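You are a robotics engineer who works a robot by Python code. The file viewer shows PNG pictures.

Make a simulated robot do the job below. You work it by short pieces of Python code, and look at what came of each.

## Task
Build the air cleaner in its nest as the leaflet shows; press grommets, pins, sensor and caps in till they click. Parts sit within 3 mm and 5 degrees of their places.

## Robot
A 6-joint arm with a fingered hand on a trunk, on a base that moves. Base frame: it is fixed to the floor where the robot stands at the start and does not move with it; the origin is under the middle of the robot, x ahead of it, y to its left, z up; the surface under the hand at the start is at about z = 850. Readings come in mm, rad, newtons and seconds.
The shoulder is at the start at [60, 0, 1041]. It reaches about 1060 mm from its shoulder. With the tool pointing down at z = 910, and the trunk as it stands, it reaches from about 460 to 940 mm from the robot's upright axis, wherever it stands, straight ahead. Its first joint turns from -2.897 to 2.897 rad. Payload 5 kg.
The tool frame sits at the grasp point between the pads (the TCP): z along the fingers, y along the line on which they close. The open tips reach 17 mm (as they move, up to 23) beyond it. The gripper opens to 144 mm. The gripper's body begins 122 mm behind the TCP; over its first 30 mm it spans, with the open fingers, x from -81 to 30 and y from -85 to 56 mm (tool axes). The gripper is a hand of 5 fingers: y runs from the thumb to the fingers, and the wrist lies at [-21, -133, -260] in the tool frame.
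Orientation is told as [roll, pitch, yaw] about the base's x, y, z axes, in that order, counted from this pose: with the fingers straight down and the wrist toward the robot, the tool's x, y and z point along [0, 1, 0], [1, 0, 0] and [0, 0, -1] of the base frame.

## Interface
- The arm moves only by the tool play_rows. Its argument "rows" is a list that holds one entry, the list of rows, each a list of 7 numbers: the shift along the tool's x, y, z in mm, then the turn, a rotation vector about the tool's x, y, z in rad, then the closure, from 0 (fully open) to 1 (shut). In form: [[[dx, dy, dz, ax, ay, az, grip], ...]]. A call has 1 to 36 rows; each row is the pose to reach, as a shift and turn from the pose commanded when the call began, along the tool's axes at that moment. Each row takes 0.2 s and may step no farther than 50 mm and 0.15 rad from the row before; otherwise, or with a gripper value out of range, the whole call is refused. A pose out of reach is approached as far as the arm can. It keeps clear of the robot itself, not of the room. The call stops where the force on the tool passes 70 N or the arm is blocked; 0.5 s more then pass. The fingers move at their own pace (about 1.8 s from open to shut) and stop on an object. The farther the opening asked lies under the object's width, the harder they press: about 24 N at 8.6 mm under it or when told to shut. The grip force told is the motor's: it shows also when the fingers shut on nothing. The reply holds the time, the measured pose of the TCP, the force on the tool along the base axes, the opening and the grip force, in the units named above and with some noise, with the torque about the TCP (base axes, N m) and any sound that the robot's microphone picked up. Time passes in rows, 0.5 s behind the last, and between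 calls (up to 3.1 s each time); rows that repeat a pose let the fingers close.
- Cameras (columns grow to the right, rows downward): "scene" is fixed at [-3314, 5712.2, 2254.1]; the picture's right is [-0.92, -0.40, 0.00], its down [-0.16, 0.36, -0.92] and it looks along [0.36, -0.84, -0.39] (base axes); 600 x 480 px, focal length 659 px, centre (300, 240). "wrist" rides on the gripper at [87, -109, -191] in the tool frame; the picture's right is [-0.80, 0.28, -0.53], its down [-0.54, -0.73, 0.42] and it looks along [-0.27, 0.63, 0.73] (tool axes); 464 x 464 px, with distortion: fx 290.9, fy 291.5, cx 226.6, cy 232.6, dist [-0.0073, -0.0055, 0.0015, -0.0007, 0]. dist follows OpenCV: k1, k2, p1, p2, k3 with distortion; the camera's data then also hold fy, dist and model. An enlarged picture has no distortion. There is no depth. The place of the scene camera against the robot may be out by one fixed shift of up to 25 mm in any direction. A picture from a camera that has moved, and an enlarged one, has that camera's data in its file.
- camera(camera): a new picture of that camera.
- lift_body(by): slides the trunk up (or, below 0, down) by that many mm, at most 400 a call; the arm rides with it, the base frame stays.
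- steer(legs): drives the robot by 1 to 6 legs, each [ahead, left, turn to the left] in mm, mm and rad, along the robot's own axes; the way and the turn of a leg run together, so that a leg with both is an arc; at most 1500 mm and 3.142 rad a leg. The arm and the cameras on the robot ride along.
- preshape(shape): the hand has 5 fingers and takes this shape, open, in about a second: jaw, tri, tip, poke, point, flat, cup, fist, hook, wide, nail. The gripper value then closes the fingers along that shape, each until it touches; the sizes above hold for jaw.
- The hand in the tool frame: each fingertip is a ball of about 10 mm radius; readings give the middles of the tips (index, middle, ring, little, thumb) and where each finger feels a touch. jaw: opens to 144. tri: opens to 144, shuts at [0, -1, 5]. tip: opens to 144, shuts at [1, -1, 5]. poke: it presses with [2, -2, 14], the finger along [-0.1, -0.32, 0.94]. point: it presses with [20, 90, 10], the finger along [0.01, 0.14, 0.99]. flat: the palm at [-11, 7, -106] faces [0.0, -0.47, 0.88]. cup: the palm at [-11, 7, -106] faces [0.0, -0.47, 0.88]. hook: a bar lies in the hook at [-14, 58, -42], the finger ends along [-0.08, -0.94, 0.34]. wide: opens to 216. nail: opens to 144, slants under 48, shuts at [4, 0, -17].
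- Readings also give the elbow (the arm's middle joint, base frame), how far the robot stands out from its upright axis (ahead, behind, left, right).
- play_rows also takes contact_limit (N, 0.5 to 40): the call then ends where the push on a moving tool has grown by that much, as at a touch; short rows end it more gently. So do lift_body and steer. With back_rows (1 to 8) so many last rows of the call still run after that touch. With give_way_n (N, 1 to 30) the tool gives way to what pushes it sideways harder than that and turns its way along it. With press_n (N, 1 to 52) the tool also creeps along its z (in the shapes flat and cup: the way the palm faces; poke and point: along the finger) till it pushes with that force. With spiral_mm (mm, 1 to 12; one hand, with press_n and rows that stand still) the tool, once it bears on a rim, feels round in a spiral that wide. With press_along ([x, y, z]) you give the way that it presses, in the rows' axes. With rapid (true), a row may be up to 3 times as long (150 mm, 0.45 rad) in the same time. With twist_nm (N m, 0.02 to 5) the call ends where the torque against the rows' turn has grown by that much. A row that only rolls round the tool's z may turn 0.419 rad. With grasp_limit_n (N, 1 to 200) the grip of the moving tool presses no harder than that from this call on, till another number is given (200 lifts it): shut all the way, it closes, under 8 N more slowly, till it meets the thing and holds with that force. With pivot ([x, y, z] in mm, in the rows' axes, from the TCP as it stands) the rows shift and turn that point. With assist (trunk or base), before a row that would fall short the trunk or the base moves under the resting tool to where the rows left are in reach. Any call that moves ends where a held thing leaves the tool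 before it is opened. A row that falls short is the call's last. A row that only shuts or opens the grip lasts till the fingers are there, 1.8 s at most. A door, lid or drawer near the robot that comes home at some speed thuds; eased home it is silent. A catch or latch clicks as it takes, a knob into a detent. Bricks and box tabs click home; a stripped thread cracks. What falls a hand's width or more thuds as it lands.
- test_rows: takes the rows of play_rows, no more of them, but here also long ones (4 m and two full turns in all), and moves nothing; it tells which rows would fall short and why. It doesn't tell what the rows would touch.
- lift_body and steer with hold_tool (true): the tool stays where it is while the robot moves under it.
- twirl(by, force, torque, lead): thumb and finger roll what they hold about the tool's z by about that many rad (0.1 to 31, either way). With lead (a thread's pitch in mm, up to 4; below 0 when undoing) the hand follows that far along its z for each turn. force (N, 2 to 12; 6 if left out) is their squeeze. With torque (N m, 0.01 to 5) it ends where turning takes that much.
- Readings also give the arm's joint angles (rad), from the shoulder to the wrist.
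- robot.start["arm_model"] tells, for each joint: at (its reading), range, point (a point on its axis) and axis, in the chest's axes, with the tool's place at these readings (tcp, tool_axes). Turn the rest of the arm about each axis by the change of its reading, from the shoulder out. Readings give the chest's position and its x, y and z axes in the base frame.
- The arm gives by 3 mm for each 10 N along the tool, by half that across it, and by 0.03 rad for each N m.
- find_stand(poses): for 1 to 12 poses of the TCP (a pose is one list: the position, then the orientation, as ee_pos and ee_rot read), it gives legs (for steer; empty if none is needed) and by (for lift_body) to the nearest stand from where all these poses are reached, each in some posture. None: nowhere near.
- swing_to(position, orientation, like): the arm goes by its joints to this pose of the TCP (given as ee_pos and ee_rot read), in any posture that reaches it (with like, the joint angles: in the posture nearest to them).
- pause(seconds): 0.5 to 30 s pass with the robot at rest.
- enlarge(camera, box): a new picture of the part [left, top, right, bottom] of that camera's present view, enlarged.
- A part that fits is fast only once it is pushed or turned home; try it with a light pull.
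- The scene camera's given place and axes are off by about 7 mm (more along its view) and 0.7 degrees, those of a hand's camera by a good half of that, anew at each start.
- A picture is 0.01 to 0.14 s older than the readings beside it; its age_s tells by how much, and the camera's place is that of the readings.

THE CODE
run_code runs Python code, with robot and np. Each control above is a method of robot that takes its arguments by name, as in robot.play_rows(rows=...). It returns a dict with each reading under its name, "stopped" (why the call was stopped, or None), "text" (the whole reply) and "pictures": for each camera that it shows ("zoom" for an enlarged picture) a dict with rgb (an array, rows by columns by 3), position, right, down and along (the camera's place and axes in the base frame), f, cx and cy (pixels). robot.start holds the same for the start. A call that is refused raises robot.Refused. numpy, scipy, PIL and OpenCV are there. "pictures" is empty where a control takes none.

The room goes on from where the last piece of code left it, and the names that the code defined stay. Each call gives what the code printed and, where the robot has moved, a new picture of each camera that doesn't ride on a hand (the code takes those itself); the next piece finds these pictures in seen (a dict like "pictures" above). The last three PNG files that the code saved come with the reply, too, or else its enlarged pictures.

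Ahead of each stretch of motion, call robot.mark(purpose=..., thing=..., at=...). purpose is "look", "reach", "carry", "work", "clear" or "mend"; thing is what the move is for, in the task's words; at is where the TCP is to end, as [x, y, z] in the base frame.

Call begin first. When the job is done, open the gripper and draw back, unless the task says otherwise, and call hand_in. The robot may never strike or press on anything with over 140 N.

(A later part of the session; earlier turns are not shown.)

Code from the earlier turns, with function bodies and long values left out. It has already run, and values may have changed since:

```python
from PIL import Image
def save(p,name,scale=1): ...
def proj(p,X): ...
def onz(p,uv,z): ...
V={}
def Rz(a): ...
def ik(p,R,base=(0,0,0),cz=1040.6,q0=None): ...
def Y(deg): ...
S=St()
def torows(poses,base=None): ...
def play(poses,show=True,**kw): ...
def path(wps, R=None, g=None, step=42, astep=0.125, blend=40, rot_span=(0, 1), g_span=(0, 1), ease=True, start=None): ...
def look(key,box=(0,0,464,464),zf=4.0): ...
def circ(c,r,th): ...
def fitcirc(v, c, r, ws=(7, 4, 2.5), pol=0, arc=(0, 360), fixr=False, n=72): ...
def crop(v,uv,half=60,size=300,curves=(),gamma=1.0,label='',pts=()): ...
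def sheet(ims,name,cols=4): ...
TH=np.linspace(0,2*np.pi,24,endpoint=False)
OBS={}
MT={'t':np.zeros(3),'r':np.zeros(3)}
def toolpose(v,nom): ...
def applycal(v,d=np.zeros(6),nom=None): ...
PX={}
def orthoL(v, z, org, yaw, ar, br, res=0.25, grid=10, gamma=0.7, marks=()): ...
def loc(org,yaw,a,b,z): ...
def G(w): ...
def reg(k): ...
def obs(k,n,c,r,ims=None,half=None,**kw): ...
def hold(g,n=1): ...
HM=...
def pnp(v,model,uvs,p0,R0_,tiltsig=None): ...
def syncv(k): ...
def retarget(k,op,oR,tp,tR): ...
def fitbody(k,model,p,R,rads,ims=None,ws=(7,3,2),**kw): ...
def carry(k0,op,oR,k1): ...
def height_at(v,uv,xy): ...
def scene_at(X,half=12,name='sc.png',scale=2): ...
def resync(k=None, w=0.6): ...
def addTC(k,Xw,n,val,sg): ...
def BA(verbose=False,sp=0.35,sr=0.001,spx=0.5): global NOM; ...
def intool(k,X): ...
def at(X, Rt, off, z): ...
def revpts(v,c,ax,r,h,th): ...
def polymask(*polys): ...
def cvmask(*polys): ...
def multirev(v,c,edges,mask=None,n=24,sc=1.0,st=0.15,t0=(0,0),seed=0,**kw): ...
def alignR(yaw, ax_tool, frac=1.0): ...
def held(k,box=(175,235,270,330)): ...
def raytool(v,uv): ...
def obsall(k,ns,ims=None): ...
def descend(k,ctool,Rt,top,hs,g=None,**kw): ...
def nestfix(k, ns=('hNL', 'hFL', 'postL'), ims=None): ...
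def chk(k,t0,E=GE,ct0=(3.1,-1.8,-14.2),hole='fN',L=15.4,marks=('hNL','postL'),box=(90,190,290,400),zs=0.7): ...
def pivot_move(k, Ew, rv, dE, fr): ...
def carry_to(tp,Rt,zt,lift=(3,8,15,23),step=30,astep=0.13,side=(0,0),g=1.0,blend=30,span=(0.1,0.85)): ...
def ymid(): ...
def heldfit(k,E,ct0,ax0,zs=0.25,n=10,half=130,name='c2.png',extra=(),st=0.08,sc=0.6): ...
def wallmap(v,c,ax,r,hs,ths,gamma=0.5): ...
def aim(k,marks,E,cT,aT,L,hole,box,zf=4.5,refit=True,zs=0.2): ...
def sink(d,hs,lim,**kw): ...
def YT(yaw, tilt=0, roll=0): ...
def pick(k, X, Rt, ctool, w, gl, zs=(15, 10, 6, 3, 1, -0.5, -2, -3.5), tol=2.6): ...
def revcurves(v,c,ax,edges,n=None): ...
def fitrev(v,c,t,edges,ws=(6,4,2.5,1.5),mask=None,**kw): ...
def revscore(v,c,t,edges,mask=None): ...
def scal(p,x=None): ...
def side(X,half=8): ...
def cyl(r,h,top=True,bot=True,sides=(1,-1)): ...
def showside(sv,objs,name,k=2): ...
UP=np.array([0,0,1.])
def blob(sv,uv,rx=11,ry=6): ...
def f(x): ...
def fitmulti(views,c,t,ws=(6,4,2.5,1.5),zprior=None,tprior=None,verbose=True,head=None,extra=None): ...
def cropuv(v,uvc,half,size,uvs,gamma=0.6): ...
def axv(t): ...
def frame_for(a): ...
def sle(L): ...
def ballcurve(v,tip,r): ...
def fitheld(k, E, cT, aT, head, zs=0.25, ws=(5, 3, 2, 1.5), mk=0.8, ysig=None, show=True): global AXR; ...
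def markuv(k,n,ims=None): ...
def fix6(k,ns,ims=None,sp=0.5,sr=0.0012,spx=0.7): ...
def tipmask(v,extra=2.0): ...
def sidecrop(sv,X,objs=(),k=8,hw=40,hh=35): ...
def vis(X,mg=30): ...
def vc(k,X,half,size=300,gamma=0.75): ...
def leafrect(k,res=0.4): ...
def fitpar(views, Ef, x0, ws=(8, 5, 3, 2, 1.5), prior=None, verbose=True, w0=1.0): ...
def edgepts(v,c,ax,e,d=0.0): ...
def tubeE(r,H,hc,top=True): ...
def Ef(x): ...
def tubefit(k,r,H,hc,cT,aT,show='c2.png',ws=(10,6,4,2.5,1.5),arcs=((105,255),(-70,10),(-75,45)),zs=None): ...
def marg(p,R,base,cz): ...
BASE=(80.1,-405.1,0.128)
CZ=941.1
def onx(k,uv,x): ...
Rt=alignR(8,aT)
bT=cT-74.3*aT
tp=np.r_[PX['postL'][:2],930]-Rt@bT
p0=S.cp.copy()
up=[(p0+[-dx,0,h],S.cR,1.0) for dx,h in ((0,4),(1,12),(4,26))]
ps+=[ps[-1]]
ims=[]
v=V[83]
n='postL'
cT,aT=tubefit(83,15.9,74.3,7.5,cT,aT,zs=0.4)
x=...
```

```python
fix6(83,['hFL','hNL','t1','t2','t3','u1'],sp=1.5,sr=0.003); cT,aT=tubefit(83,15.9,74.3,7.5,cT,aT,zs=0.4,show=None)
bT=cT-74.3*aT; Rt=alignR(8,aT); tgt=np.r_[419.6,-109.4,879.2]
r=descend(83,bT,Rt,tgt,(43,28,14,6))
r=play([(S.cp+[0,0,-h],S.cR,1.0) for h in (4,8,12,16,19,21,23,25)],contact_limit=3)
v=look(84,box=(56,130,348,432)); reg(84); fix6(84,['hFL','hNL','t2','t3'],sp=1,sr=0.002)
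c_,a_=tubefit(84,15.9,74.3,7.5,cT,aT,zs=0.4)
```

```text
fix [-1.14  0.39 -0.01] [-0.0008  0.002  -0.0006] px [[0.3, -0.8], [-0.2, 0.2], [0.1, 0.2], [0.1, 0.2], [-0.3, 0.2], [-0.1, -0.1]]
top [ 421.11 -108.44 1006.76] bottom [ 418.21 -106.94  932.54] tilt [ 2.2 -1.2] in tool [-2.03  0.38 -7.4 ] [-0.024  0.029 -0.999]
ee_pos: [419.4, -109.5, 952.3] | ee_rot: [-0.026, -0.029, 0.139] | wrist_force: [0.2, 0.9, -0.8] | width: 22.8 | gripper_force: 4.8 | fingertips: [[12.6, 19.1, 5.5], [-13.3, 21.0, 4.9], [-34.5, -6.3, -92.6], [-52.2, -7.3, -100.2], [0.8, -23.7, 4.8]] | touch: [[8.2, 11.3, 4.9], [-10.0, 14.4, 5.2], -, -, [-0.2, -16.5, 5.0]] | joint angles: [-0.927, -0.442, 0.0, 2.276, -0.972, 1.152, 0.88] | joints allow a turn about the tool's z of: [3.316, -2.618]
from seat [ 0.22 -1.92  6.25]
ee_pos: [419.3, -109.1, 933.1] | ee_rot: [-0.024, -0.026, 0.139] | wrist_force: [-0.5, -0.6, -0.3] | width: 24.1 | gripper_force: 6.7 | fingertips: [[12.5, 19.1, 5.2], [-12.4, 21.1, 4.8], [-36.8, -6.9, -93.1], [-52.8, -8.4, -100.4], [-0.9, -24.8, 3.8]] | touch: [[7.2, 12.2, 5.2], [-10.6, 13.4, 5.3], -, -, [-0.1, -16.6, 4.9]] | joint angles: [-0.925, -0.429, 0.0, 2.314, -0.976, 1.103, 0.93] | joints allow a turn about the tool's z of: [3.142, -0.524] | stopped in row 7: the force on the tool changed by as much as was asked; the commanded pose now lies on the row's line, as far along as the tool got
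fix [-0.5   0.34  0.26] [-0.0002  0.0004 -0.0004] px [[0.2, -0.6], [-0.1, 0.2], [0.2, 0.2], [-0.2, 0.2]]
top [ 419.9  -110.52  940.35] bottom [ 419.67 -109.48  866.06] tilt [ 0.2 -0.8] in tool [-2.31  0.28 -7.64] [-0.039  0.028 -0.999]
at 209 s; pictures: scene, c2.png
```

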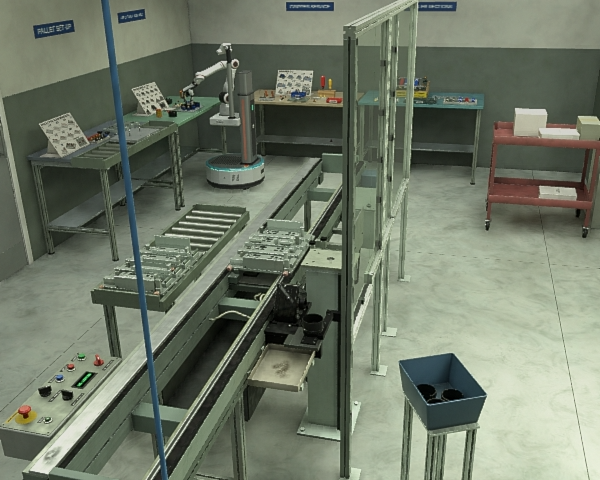

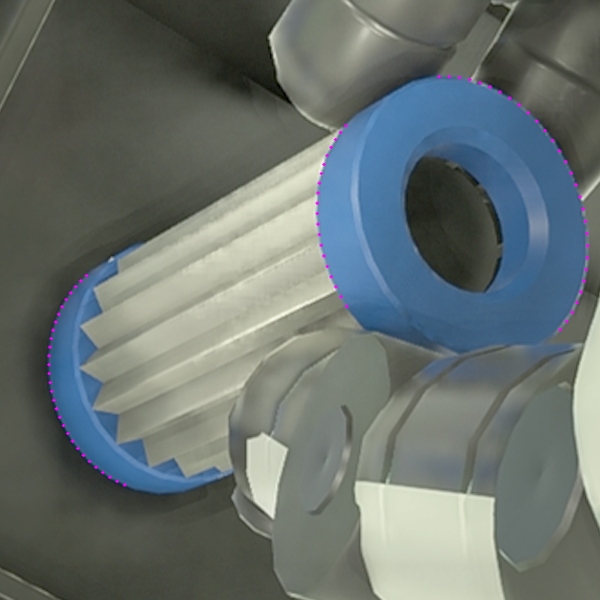

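```python
robot.mark(purpose='clear',thing='inner filter',at=[420,-110,990])
syncv(84); p0=S.cp.copy()
r=play([(p0,S.cR,G(48))]*2+[(p0+[0,0,h],S.cR,G(w)) for h,w in ((8,52),(24,56))],show=False)
robot.mark(purpose='reach',thing='outer filter',at=[839,-656,920])
Rt=Y(-15); t=PX['orR']-Rt@np.array([-0.5,1,-6.0])
ps=path([p0+[5,-3,70],np.array([520,-240,1005.]),t+[-40,50,62],t+[0,0,36]],R=Rt,g=G(84),step=46,blend=50,rot_span=(0.1,0.85),g_span=(0.2,0.8)); ps+=[ps[-1]]
print(len(ps),robot.test_rows(rows=[torows(ps)])['text'][:60]); r=play(ps)
v=look(85,box=(76,130,348,432)); reg(85); save(v,'a.png',0.75)
x=fitpar([(v,None)],lambda x:[((x[0],x[1],850+x[3]),UP,[('C',x[2],-0.6,105,255,30),('C',x[2],-x[4],-70,10,20),('C',x[2],-x[3]+0.6,-75,30,30)])],[*PX['orR'][:2],27.7,76.7,8],ws=(14,10,6,4,2,1.5)); print(intool(85,[x[0],x[1],850+x[3]]))
Image.fromarray(cropuv(v,proj(v,[x[0],x[1],890])[0],220,600,fitpar.used[0])).save('c2.png')
```

```text
19 every row is in reach
fingertips at the last pose, as now be
ee_pos: [838.8, -655.0, 960.2] | ee_rot: [-0.002, -0.01, -0.255] | wrist_force: [-1.1, -0.4, 0.0] | width: 83.1 | gripper_force: 0.1 | fingertips: [[12.5, 52.5, 6.0], [-12.1, 51.1, 5.6], [-35.8, -9.9, -79.3], [-50.9, -11.0, -87.7], [0.2, -53.0, 4.4]] | joint angles: [0.539, 0.489, 0.0, 1.216, -0.115, 0.922, -0.457] | joints allow a turn about the tool's z of: [1.396, -0.873]
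par [ 839.06 -656.4    27.88   76.19    7.73] med 0.03
[-1.54  0.25 33.6 ]
at 216 s; pictures: scene, a.png, c2.png
```

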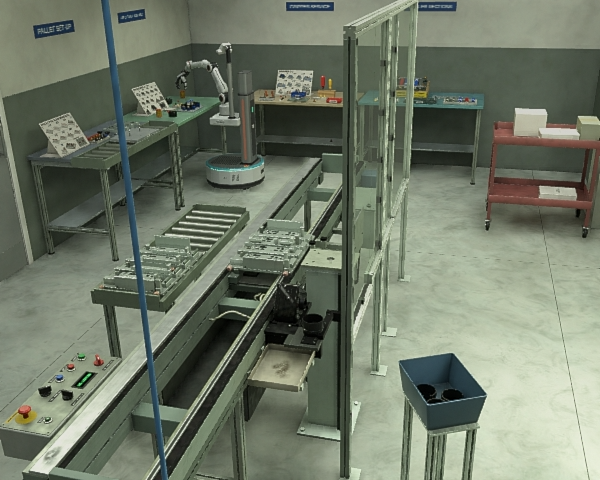

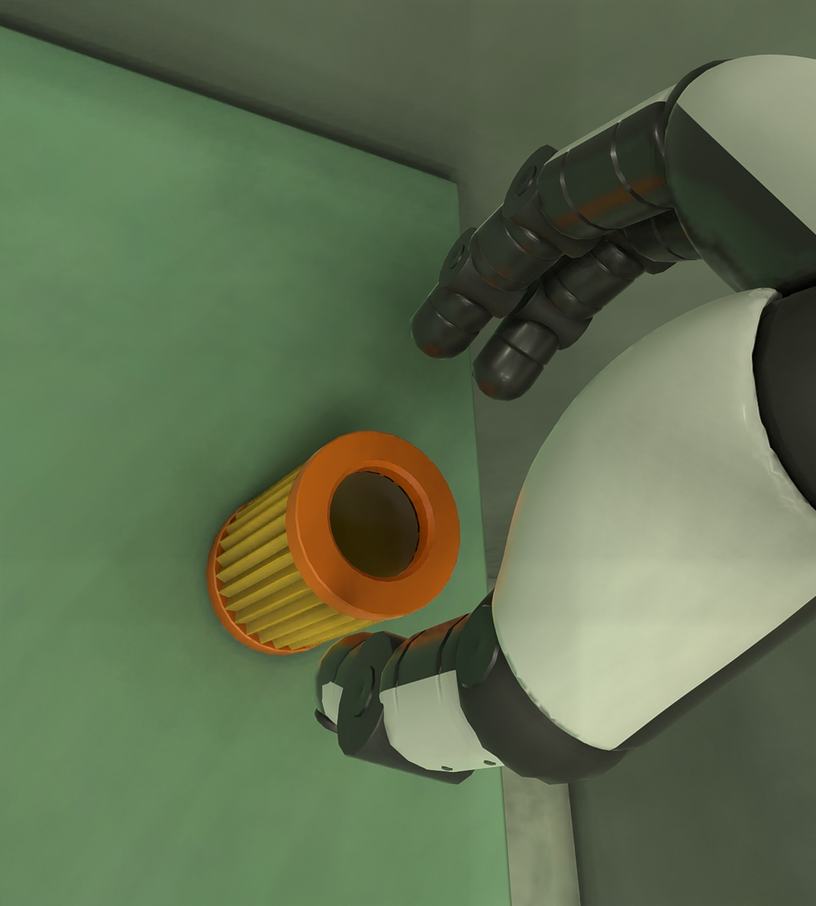

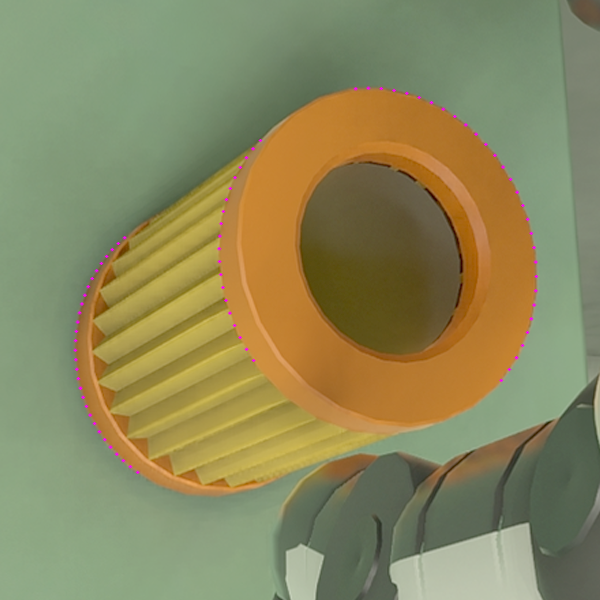

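```python
X=np.array([x[0],x[1],850+x[3]]); print('hole',fitcirc(V[85],X-[0,0,1.5],16.5,ws=(8,4,2),arc=(-70,70)),fitcirc(V[85],X-[0,0,7.7],16.5,ws=(8,4,2),arc=(110,250)))
Rt=Y(-15); syncv(85); t=X-Rt@np.array([0,0.8,-6.0]); p0=S.cp.copy()
r=play([(t+[0,0,h],Rt,G(w)) for h,w in ((28,82),(15,78),(6,74),(1.5,72),(0,70))])
r=play(hold(1.0,2),grasp_limit_n=7.9)
v=look(86,box=(106,180,348,412)); reg(86)
cT,aT=tubefit(86,27.9,76.2,7.7,np.array([0,0.8,-6.0]),np.array([0,0,-1.]),zs=0.7,arcs=((105,255),(-70,0),(-75,20)))
```

```text
hole (array([ 838.95841701, -656.29517852,  924.68706522]), np.float64(16.661517425329862), 0.004899821754268174) (array([ 839.40829217, -656.87566033,  918.48706522]), np.float64(16.917596743206317), 0.008492629362573112)
ee_pos: [838.3, -654.6, 919.8] | ee_rot: [0.005, 0.002, -0.265] | wrist_force: [1.3, 0.0, -0.1] | width: 69.6 | gripper_force: 0.0 | fingertips: [[11.7, 45.5, 6.0], [-11.8, 44.0, 6.1], [-35.1, -9.9, -78.2], [-50.6, -12.0, -88.4], [-0.1, -46.4, 4.2]] | joint angles: [0.541, 0.504, 0.0, 1.285, -0.077, 0.833, -0.436] | joints allow a turn about the tool's z of: [1.571, -1.047]
ee_pos: [838.2, -654.7, 919.9] | ee_rot: [0.005, 0.002, -0.265] | wrist_force: [0.5, 0.0, 0.9] | mean force: [0.09, 0.17, 0.27] | width: 47.7 | gripper_force: 8.3 | fingertips: [[12.2, 32.4, 5.1], [-12.3, 33.5, 6.2], [-34.6, -10.5, -82.2], [-50.7, -12.4, -90.8], [-0.2, -35.4, 3.5]] | touch: [[8.9, 25.6, 5.5], [-8.8, 27.6, 5.6], -, -, [0.0, -26.2, 3.4]] | joint angles: [0.541, 0.504, 0.0, 1.285, -0.079, 0.834, -0.436] | joints allow a turn about the tool's z of: [1.571, -1.047]
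top [ 838.17 -655.78  926.01] bottom [ 837.66 -655.55  849.81] tilt [ 0.4 -0.2] in tool [-0.79  0.   -6.13] [ 0.004  0.005 -1.   ]
at 219 s; pictures: scene, c2.png
```

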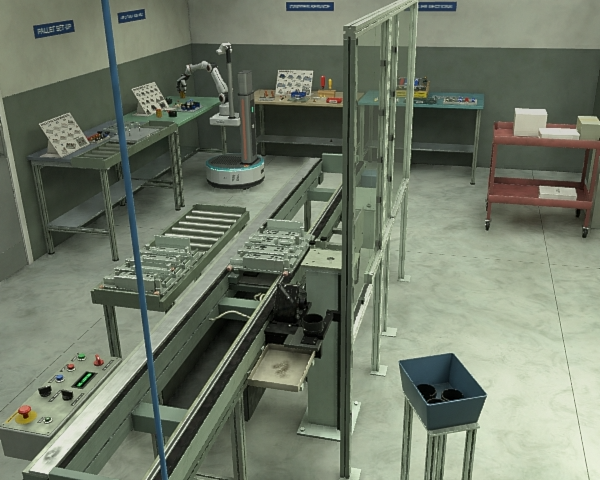

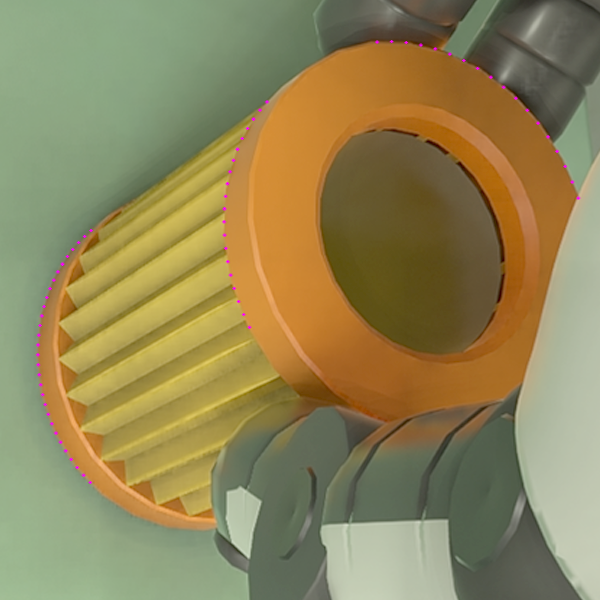

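```python
Rt=alignR(8,aT); bT=cT-76.2*aT
tp=np.r_[431.1,-192.7,960]-Rt@bT
robot.mark(purpose='carry',thing='outer filter',at=[float(tp[0]),float(tp[1]),936.])
syncv(86); p0=S.cp.copy(); up=[(p0+[0,0,h],S.cR,1.0) for h in (4,12,26)]
ps=up+path([p0+[-20,20,75],np.r_[tp[:2]+[70,-80],tp[2]+5],tp],R=Rt,step=42,blend=60,rot_span=(0.1,0.85),start=up[-1]); ps+=[ps[-1]]
print(len(ps),robot.test_rows(rows=[torows(ps)])['text'][:60]); r=play(ps)
v=look(87,box=(56,130,348,432)); reg(87); save(v,'a.png',0.8)
```

```text
22 would fall short: row 16, 17, 18, 19, 20, 21, 22 (row 16: th
ee_pos: [538.6, -315.7, 1030.1] | ee_rot: [0.002, 0.0, 0.079] | wrist_force: [0.0, 0.0, -0.1] | width: 47.6 | gripper_force: 8.4 | fingertips: [[11.5, 31.8, 5.2], [-12.5, 33.8, 5.7], [-36.2, -6.9, -93.3], [-52.3, -8.0, -99.7], [-0.2, -35.4, 3.5]] | touch: [[8.7, 25.4, 4.4], [-9.2, 26.8, 5.3], -, -, [0.2, -26.8, 3.8]] | joint angles: [-0.042, -0.511, 0.0, 2.126, -0.346, 1.035, -0.157] | out of reach, approached as far as the arm can: row 16 (row 16: the arm would meet the robot's body; short by 16.0 mm and 0.017 rad) | joints allow a turn about the tool's z of: [2.269, -1.92]
at 224 s; pictures: scene, a.png
```

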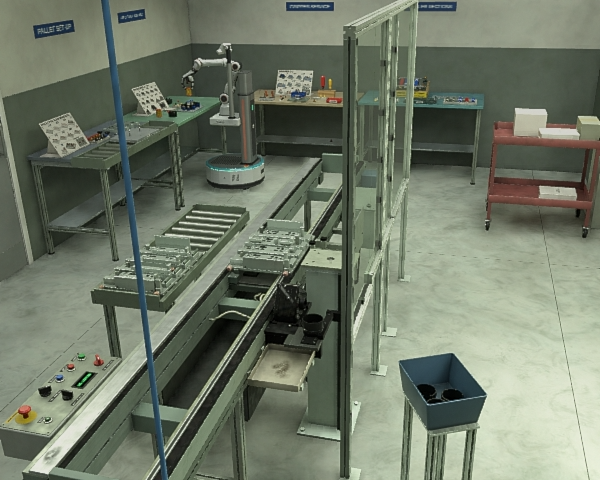

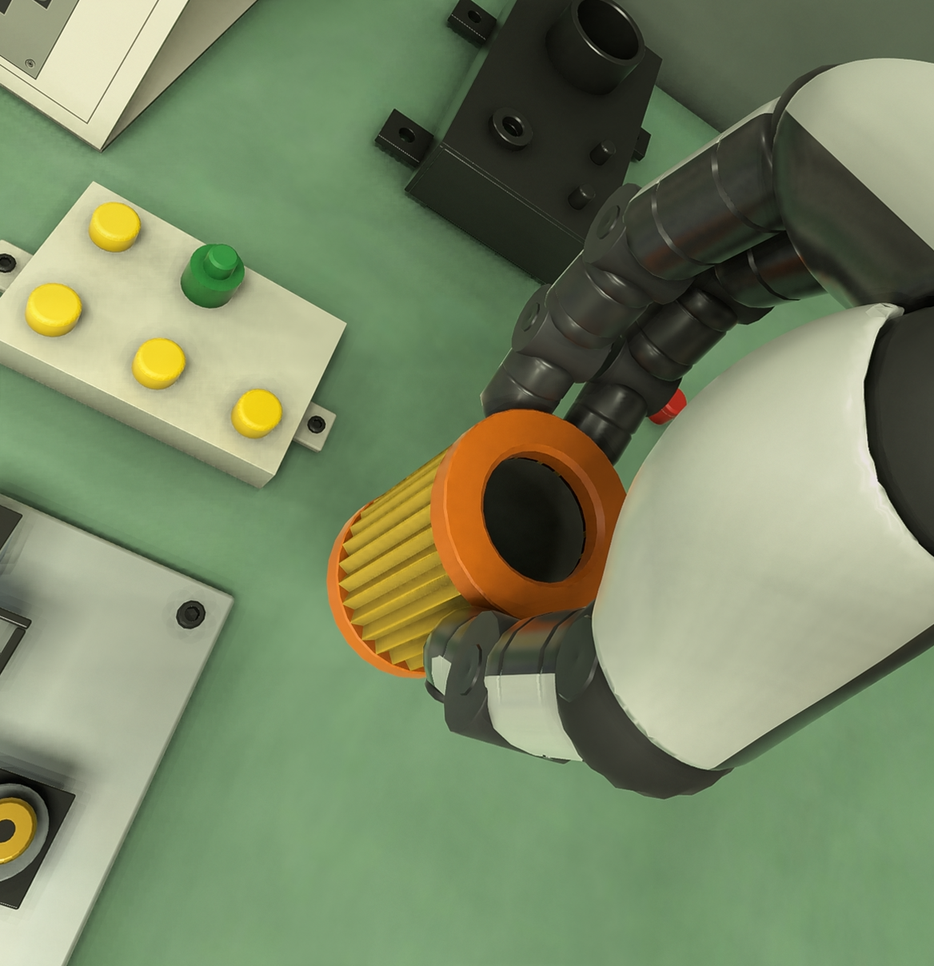

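```python
def tst(poses,n=200): 
    tx=robot.test_rows(rows=[torows(poses)])['text']; return tx.split('\n')[0][:n]
for yaw in (-10,-25,-40,-55,-70):
    Rt=alignR(yaw,aT); tp=np.r_[431.1,-192.7,960]-Rt@bT
    ps=path([tp],R=Rt,step=40,rot_span=(0,0.8))+[(tp-[0,0,h],Rt,1.) for h in (30,60,96)]
    q=marg(tp,Rt,BASE,CZ)[1]
    print(yaw,tst(ps),q.round(2))
```

```text
-10 would fall short: row 1, 2, 3, 4, 5, 6, 7, 8, 9, 10 (row 1: the arm would meet the robot's body; short by 14.0 mm and 0.035 rad; another posture of the arm reaches the last pose; with assist the robot [-0.8  -0.55  0.    2.15 -1.04  1.5   0.77]
-25 would fall short: row 1, 2, 3, 4, 5, 6, 7, 8, 9, 10 (row 1: the arm would meet the robot's body; short by 13.0 mm and 0.052 rad; another posture of the arm reaches the last pose; with assist the robot [-0.86 -0.46  0.    2.09 -1.17  1.72  0.97]
-40 would fall short: row 1, 2, 3, 4, 5, 6, 7, 8, 9, 10, 11, 12, 13 (row 1: the arm would meet the robot's body; short by 7.0 mm and 0.035 rad; another posture of the arm reaches the last pose; with assis [-0.88 -0.36  0.    2.01 -1.27  1.92  1.11]
-55 would fall short: row 1, 2, 3, 4, 5, 6, 7, 8, 9, 10, 11, 12, 13, 14, 15 (row 1: the arm would meet the robot's body; short by 5.0 mm and 0.035 rad; another posture of the arm reaches the last pose; wi [-0.87 -0.25  0.    1.93 -1.33  2.12  1.22]
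-70 would fall short: row 1, 2, 3, 4, 5, 6, 7, 8, 9, 10, 11, 12, 13, 14, 15, 16, 17 (row 1: the arm would meet the robot's body; short by 4.0 mm and 0.035 rad; another posture of the arm reaches the last  [-0.84 -0.16  0.    1.84 -1.39  2.31  1.3 ]
at 224 s; pictures: scene
```

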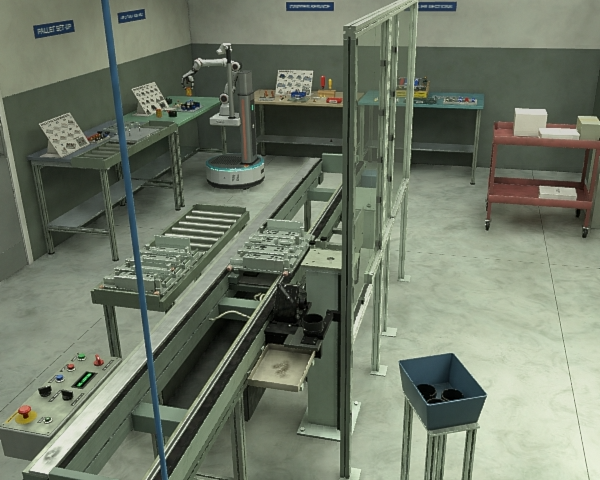

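```python
def prof(ps,idx=(0,1,3)):
    q=np.array(S.r['joint_angles'] if 'joint_angles' in S.r else S.r['joints']); out=[]
    for p,R,g in ps:
        q,e1,e2=ik(p,R,BASE,CZ,q); out.append(q.round(2))
    return np.array(out)
print([k for k in S.r.keys()])
for yaw in (-25,-40,-55):
    Rt=alignR(yaw,aT); tp=np.r_[431.1,-192.7,960]-Rt@bT
    ps=path([np.array([548,-225,1032.]),tp],R=Rt,step=40,blend=60,rot_span=(0,0.7))+[(tp-[0,0,h],Rt,1.) for h in (30,60,96)]
    print(yaw,len(ps),tst(ps))
```

```text
['stopped', 'text', 'time_s', 'ee_pos', 'ee_rot', 'wrist_force', 'ft_torque', 'width', 'gripper_force', 'shape', 'fingertips', 'touch', 'joint angles', 'elbow', 'out of reach, approached as far as the arm can', "joints allow a turn about the tool's z of", 'trunk travel left (down, up)', 'robot x, y, heading', 'stands out', 'chest position', 'chest axes', 'pictures']
-25 11 every row is in reach
-40 13 every row is in reach
-55 15 every row is in reach
at 224 s; pictures: scene
```

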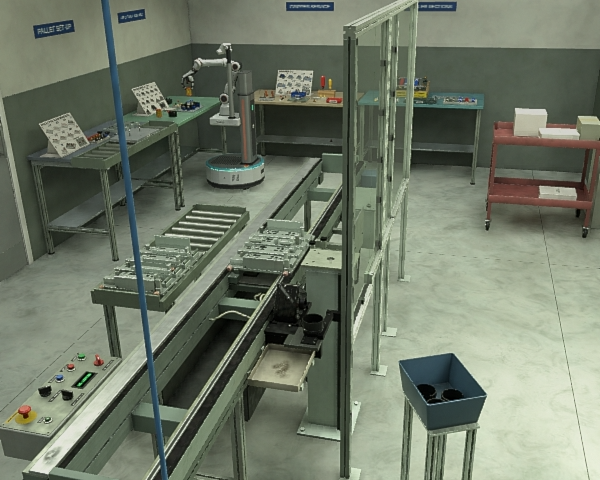

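```python
def go(ps,**kw):
    assert len(ps)<=36,len(ps)
    tx=tst(ps,400); assert tx.startswith('every row'),tx
    r=play(ps,**kw); print(len(ps),'rows; off',(S.p-ps[-1][0]).round(1)); return r
Rt=alignR(-28,aT); tp=np.r_[431.1,-192.7,960]-Rt@bT
ps=path([np.array([548,-225,1032.]),tp],R=Rt,step=40,blend=60,rot_span=(0,0.7)); ps+=[ps[-1]]
r=go(ps)
v=look(88,box=(56,130,348,432)); reg(88); save(v,'a.png',0.8)
```

```text
ee_pos: [431.1, -191.8, 1030.1] | ee_rot: [0.007, -0.008, -0.486] | wrist_force: [-0.4, -0.2, -0.4] | width: 47.6 | gripper_force: 8.2 | fingertips: [[11.5, 31.8, 5.2], [-12.5, 33.8, 5.7], [-36.2, -6.9, -93.3], [-52.3, -8.0, -99.7], [-0.2, -35.4, 3.5]] | touch: [[7.7, 25.4, 4.6], [-8.7, 26.8, 5.2], -, -, [-0.2, -26.6, 4.5]] | joint angles: [-0.862, -0.447, 0.0, 2.084, -1.196, 1.752, 1.0] | joints allow a turn about the tool's z of: [1.396, -0.349]
10 rows; off [-0.4  0.2  0. ]
at 226 s; pictures: scene, a.png
```

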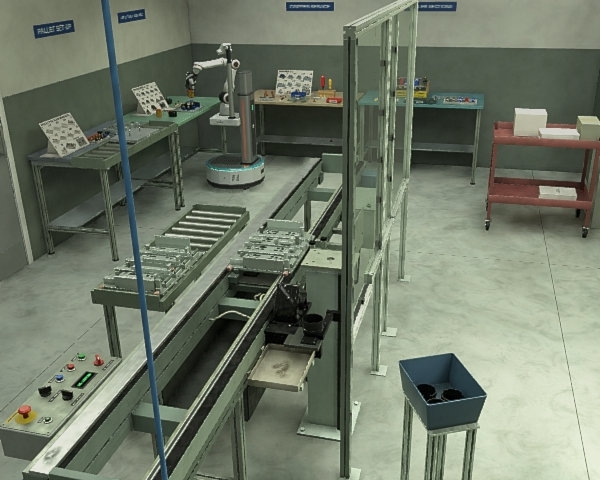

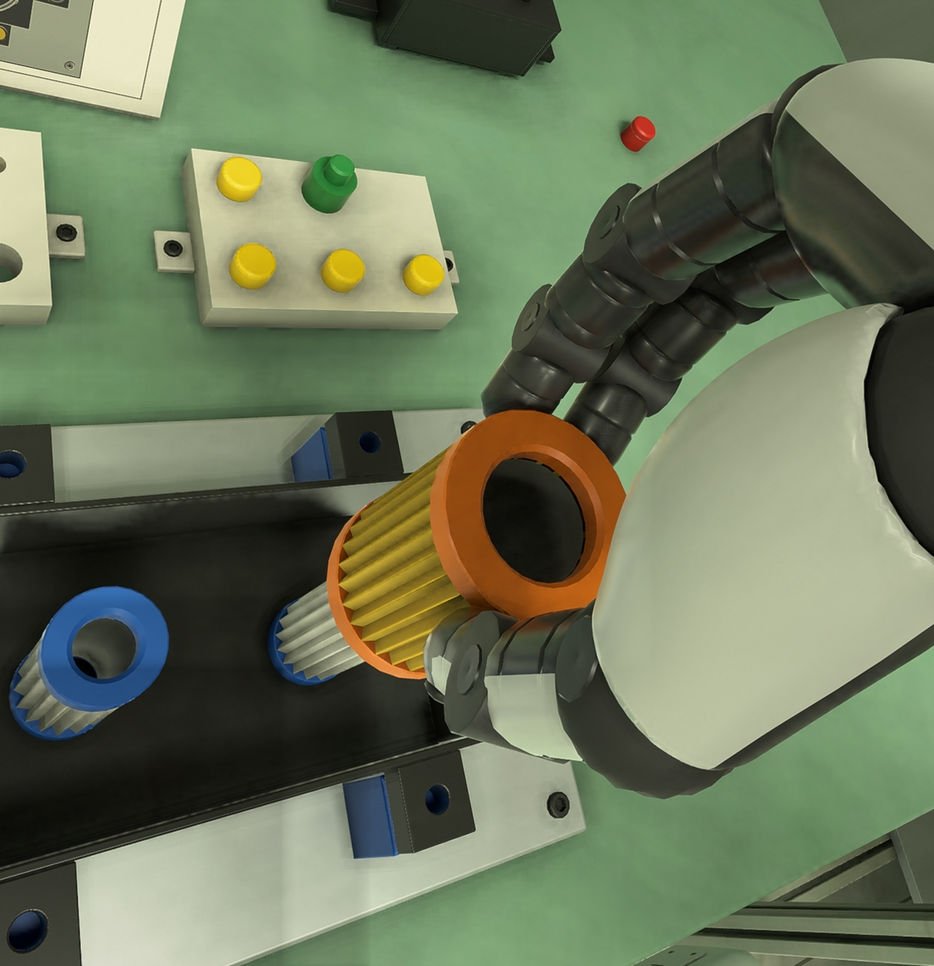

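```python
HC=np.array([425.1,-151.2,911.3])
for n in ('hNR','hFR'): PX[n]=HC+Rz(np.radians(7.7))@np.array(HM[n],float)
ims=[]
L={66:['hNR','hFR'],68:['hNR','hFR'],77:['hFL','hNR','t2','t3'],78:['hFL','hNR','t3'],79:['hFL','hNR','t3'],83:['hFL','hNL','hNR','t1','t2','t3','u1','u2'],84:['hFL','hNL','t2','t3'],88:['hFL','hNL','hNR','hFR']}
for k,ns in L.items():
    for n in ns: OBS[k,n]=markuv(k,n,ims)
sheet(ims,'a.png',8)
old={n:PX[n].copy() for n in PX}; mt=dict(MT)
BA(sp=0.6,sr=0.0015)
print({n:(PX[n].round(2).tolist(),(PX[n]-old[n]).round(1).tolist()) for n in ('hFL','hNL','hNR','hFR','t2','t3','postL','postR','p1','sen')})
```

```text
mount [-0.19 -3.95 -2.37] [-0.0062 -0.0011  0.0054] sd [0.28 0.32 0.46] rms px 0.14 TC [ 0.7 -1.2  0.1 -0.4  1. ] last view [-0.19  0.16 -0.22] [-0.      0.0005 -0.0006]
{'hFL': ([480.03, -82.98, 910.79], [0.1, -0.0, -0.4]), 'hNL': ([354.74, -100.16, 911.12], [0.2, -0.1, -0.4]), 'hNR': ([371.05, -219.33, 910.93], [0.4, -0.1, -0.4]), 'hFR': ([496.08, -202.04, 910.96], [0.4, 0.3, -0.3]), 't2': ([570.89, -31.59, 865.28], [0.9, 0.3, -0.7]), 't3': ([576.7, -73.38, 865.43], [0.9, 0.2, -0.6]), 'postL': ([419.61, -109.44, 878.86], [0.2, -0.0, -0.3]), 'postR': ([431.05, -192.88, 878.38], [0.1, -0.1, -1.1]), 'p1': ([633.24, -162.41, 878.18], [-0.1, -0.0, -0.2]), 'sen': ([639.09, -204.11, 893.31], [-0.1, -0.0, -0.1])}
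at 226 s; pictures: a.png
```

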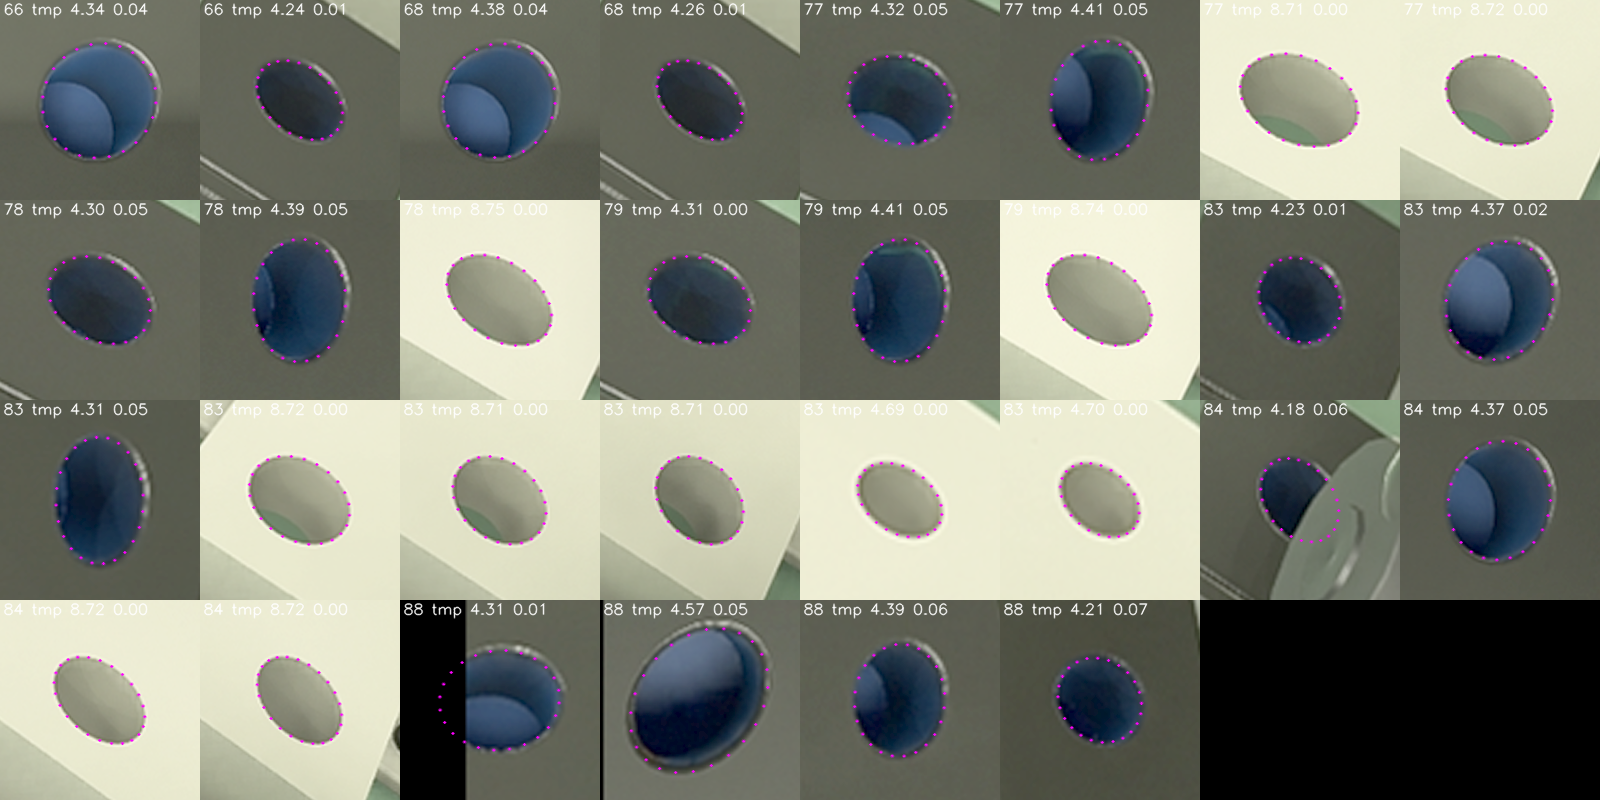

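```python
v=V[88]; ims=[]
xl=fitpar([(v,None)],lambda x:[((x[0],x[1],x[2]),UP,[('C',15.9,-0.6,105,255,30),('C',15.9,-7.5,-70,70,20),('C',15.9,-73.7,-75,75,30)])],[419.6,-109.4,940],ws=(8,6,4,2,1.5)); ims.append(cropuv(v,proj(v,xl-[0,0,30])[0],140,400,fitpar.used[0]))
xr=fitpar([(v,None)],lambda x:[((x[0],x[1],xl[2]),UP,[('C',15.9,-73.7,-75,75,30)])],[431.1,-192.7],ws=(8,6,4,2,1.5)); ims.append(cropuv(v,proj(v,np.r_[xr,880])[0],140,400,fitpar.used[0]))
sheet(ims,'a.png',2)
OA=((105,235),(-70,0),(-75,45))
cT,aT=tubefit(88,27.9,76.2,7.7,cT+[0,0,0.4],aT,zs=0.5,arcs=OA)
```

```text
par [ 420.22 -109.61  939.96] med 0.01
par [ 431.54 -192.68] med 0.01
top [ 430.75 -192.24 1035.54] bottom [ 431.42 -192.21  959.34] tilt [-0.5 -0. ] in tool [-0.59 -0.17 -5.76] [ 0.002  0.001 -1.   ]
at 226 s; pictures: a.png, c2.png
```

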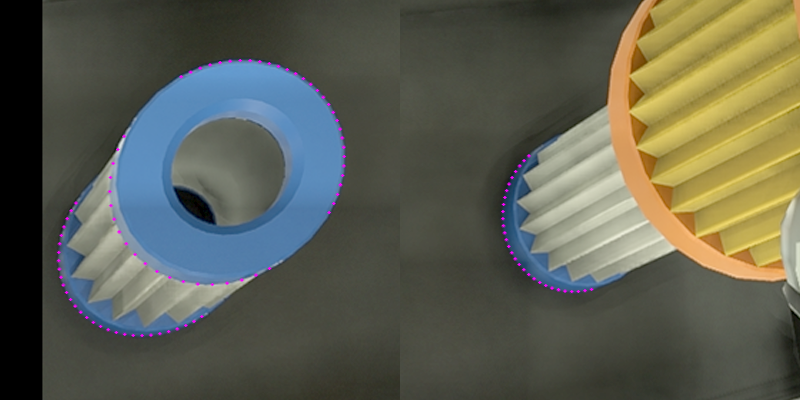

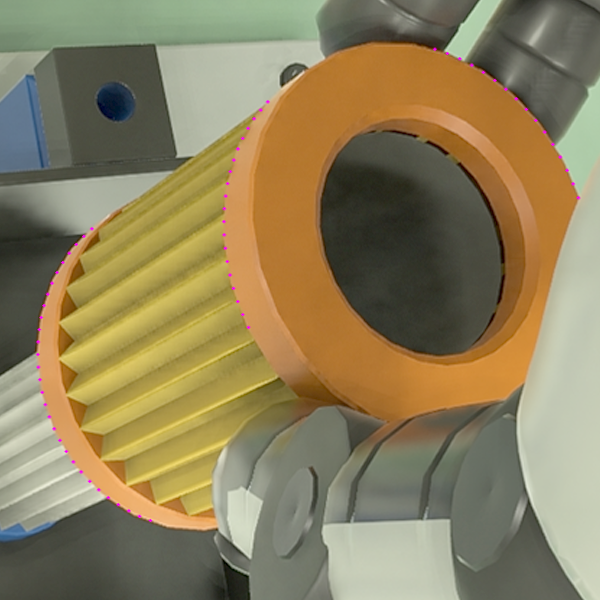

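```python
bT=cT-76.2*aT; Rt=alignR(-28,aT); tgt=np.r_[431.4,-192.7,940.0]
r=descend(88,bT,Rt,tgt,(13,7,3,-1,-5,-10,-20,-30,-40,-50,-60,-67,-72,-75,-77,-79),contact_limit=4)
v=look(89,box=(56,130,348,432)); reg(89); fix6(89,['hNR','hFR'],sp=1,sr=0.002); save(v,'a.png',0.6)
c_,a_=tubefit(89,27.9,76.2,7.7,cT,aT,zs=0.5,arcs=OA)
```

```text
ee_pos: [432.0, -192.9, 935.6] | ee_rot: [-0.002, 0.001, -0.486] | wrist_force: [-0.2, 0.7, 1.9] | width: 47.7 | gripper_force: 7.9 | fingertips: [[11.5, 31.8, 5.2], [-11.7, 32.5, 4.8], [-36.2, -6.9, -93.3], [-52.3, -8.0, -99.7], [-0.2, -35.4, 3.5]] | touch: [[8.8, 25.8, 4.9], [-9.5, 26.2, 5.6], -, -, [0.1, -27.9, 3.4]] | joint angles: [-0.85, -0.414, 0.0, 2.288, -1.117, 1.506, 1.237] | joints allow a turn about the tool's z of: [2.793, -0.349] | stopped in row 16: the force on the tool changed by as much as was asked; the commanded pose now lies on the row's line, as far along as the tool got
from seat [  0.16  -0.65 -74.84]
fix [-0.13 -0.06 -0.23] [-0.      0.0002  0.0002] px [[0.0, -0.0], [-0.1, 0.1]]
top [ 431.65 -193.18  940.79] bottom [ 431.38 -193.06  864.59] tilt [ 0.2 -0.1] in tool [-0.64 -0.17 -5.99] [-0.001  0.004 -1.   ]
at 231 s; pictures: scene, a.png, c2.png
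```

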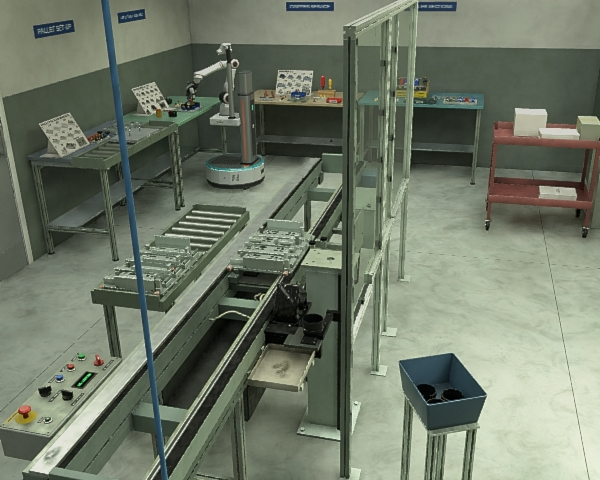

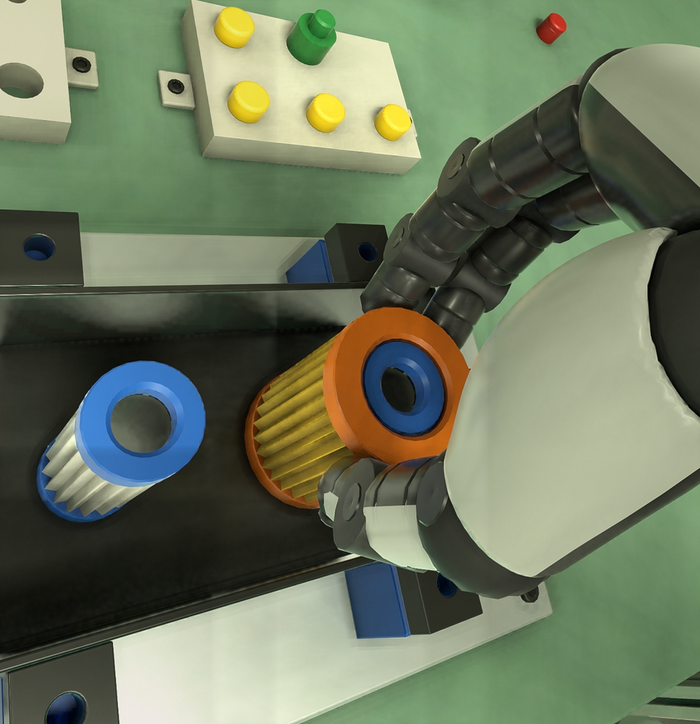

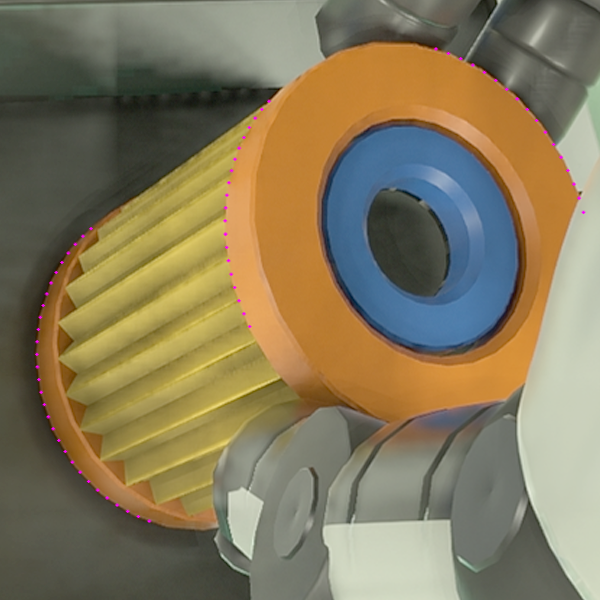

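```python
v=V[35]; b=[518,289]
x=fitpar([(v,None)],lambda x:[((x[0],x[1],926.2),UP,[('C',27.9,-7.7,-70,70,30),('C',27.9,-75.6,-75,75,30)])],b,ws=(25,15,10,6,4,2)); Image.fromarray(cropuv(v,proj(v,[x[0],x[1],890])[0],170,400,fitpar.used[0])).save('c2.png')
PX['orL']=np.array([x[0],x[1],926.2]); assert np.hypot(x[0]-518,x[1]-289)<20
robot.mark(purpose='clear',thing='outer filter',at=[432,-193,990])
syncv(89); p0=S.cp.copy()
r=play([(p0,S.cR,G(68))]*2+[(p0+[0,0,h],S.cR,G(w)) for h,w in ((8,70),(24,72))],show=False)
robot.mark(purpose='reach',thing='outer filter',at=[float(x[0]),float(x[1]),920])
Rt=Y(35); t=PX['orL']-Rt@np.array([0,0.8,-6.0])
ps=path([p0+[2,5,62],np.array([470,0,995.]),t+[-12,-50,58],t+[0,0,38]],R=Rt,g=G(84),step=46,blend=45,rot_span=(0.12,0.9),g_span=(0.2,0.8)); ps+=[ps[-1]]
r=go(ps)
v=look(90,box=(76,130,348,462)); reg(90); save(v,'a.png',0.7)
```

```text
par [514.55 287.02] med 0.69
ee_pos: [514.6, 288.1, 959.5] | ee_rot: [-0.001, -0.003, 0.608] | wrist_force: [-0.5, 1.0, -0.5] | width: 83.0 | gripper_force: 0.1 | fingertips: [[13.9, 52.1, 4.7], [-12.7, 52.1, 5.2], [-35.1, -10.6, -78.0], [-51.7, -12.1, -87.4], [0.0, -52.4, 3.9]] | joint angles: [-1.0, 0.614, 0.0, 1.018, -0.681, 1.122, 0.349] | joints allow a turn about the tool's z of: [0.698, -1.222]
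15 rows; off [0.7 1.5 1.3]
at 237 s; pictures: scene, c2.png, a.png
```

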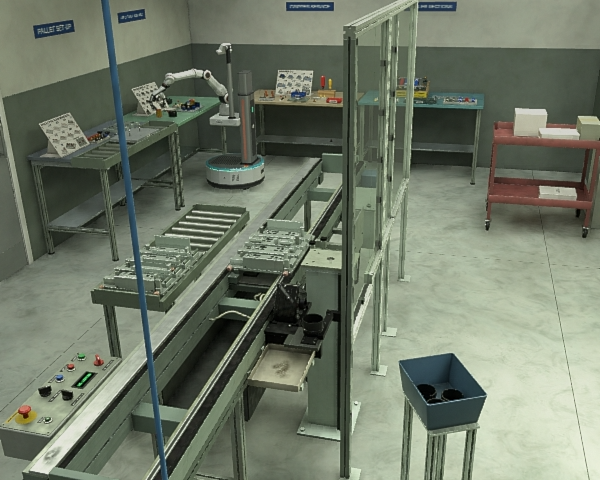

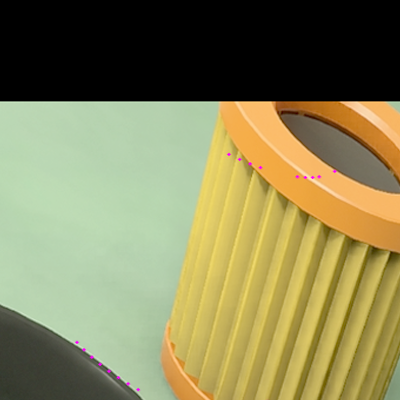

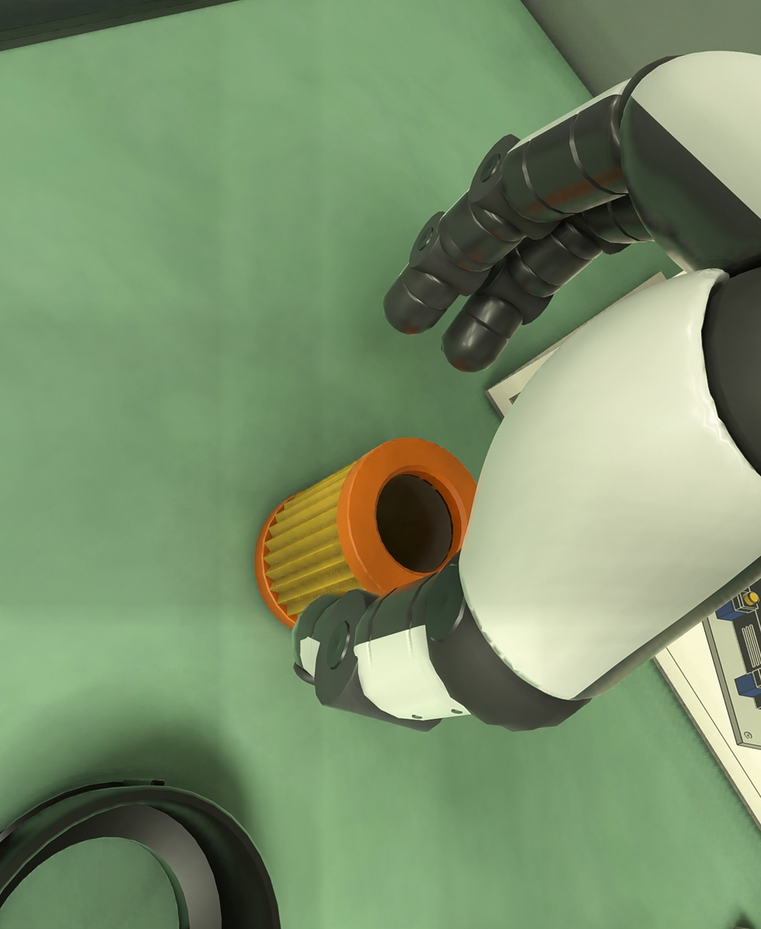

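```python
v=V[90]; X=onz(v,np.array([412,519])/0.7,926.2); print(X)
x=fitpar([(v,None)],lambda x:[((x[0],x[1],x[2]),UP,[('C',27.9,-0.6,215,258,20),('C',27.9,-7.7,-70,10,20),('C',27.9,-75.6,-75,25,30),('C',16.7,-1.5,-70,70,30)])],X,ws=(14,10,6,4,2,1.5),prior=lambda y:(y[2]-926.2)/0.3); print(intool(90,x))
Image.fromarray(cropuv(v,proj(v,[x[0],x[1],890])[0],220,500,fitpar.used[0])).save('c2.png'); PX['orL']=x
w=look(91,box=(0,340,232,464)); reg(91); im=(255*(w['rgb']/255.)**0.55).astype(np.uint8); Image.fromarray(im).save('a.png')
```

```text
[526.68029519 267.28887499 926.2       ]
par [530.74 264.93 925.75] med 0.25
[-27.56   0.9   33.49]
at 237 s; pictures: c2.png, a.png
```

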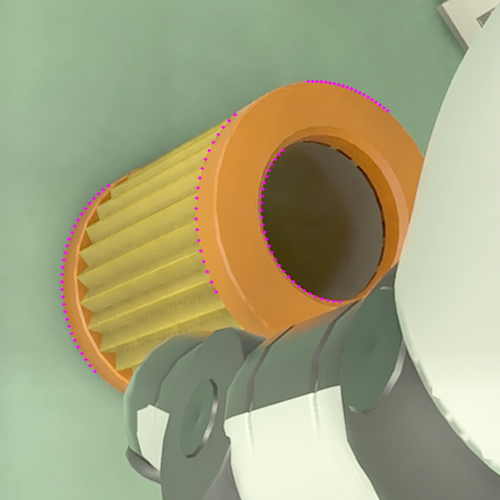

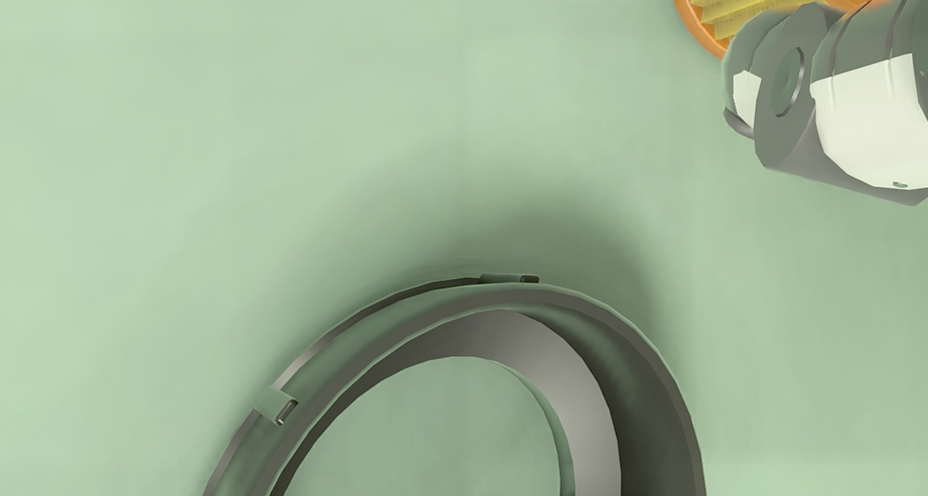

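```python
Rt=Y(35); syncv(90); t=PX['orL']-Rt@np.array([0,0.8,-6.0]); p0=S.cp.copy()
r=play([(np.r_[p0[:2]+(t-p0)[:2]*f,t[2]+h],Rt,G(w)) for f,h,w in ((0.35,38,84),(0.8,34,84),(1,27,83),(1,15,79),(1,6,75),(1,1.5,72),(1,0,70))])
r=play(hold(1.0,2),grasp_limit_n=7.9)
v=look(92,box=(106,180,348,412)); reg(92)
cT,aT=tubefit(92,27.9,76.2,7.7,np.array([0,0.5,-6.0]),np.array([0,0,-1.]),zs=0.7,arcs=OA)
w=look(93,box=(0,340,232,464)); reg(93); im=(255*(w['rgb']/255.)**0.55).astype(np.uint8); Image.fromarray(im).save('a.png')
```

```text
ee_pos: [529.3, 262.4, 920.9] | ee_rot: [0.002, 0.005, 0.61] | wrist_force: [-0.2, -0.4, 0.3] | width: 68.4 | gripper_force: 0.1 | fingertips: [[13.6, 44.9, 6.0], [-12.2, 44.1, 5.9], [-34.7, -10.0, -79.2], [-51.5, -11.4, -87.9], [-0.3, -44.8, 3.7]] | joint angles: [-0.96, 0.576, 0.0, 1.173, -0.639, 0.983, 0.394] | joints allow a turn about the tool's z of: [0.873, -1.396]
ee_pos: [530.0, 262.9, 920.6] | ee_rot: [0.003, 0.003, 0.61] | wrist_force: [0.0, 0.3, 0.1] | mean force: [0.1, -0.15, 0.07] | width: 47.5 | gripper_force: 7.7 | fingertips: [[12.3, 32.7, 5.2], [-12.2, 34.2, 5.9], [-35.3, -10.0, -88.2], [-51.0, -9.0, -96.8], [0.5, -36.1, 4.0]] | touch: [[8.0, 27.4, 5.8], [-8.6, 25.4, 6.0], -, -, [1.1, -26.3, 4.1]] | joint angles: [-0.96, 0.576, 0.0, 1.173, -0.639, 0.983, 0.396] | joints allow a turn about the tool's z of: [0.873, -1.396]
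top [530.59 263.52 926.46] bottom [530.01 262.95 850.26] tilt [0.4 0.4] in tool [-0.65  0.29 -6.02] [ 0.005  0.007 -1.   ]
at 241 s; pictures: scene, c2.png, a.png
```

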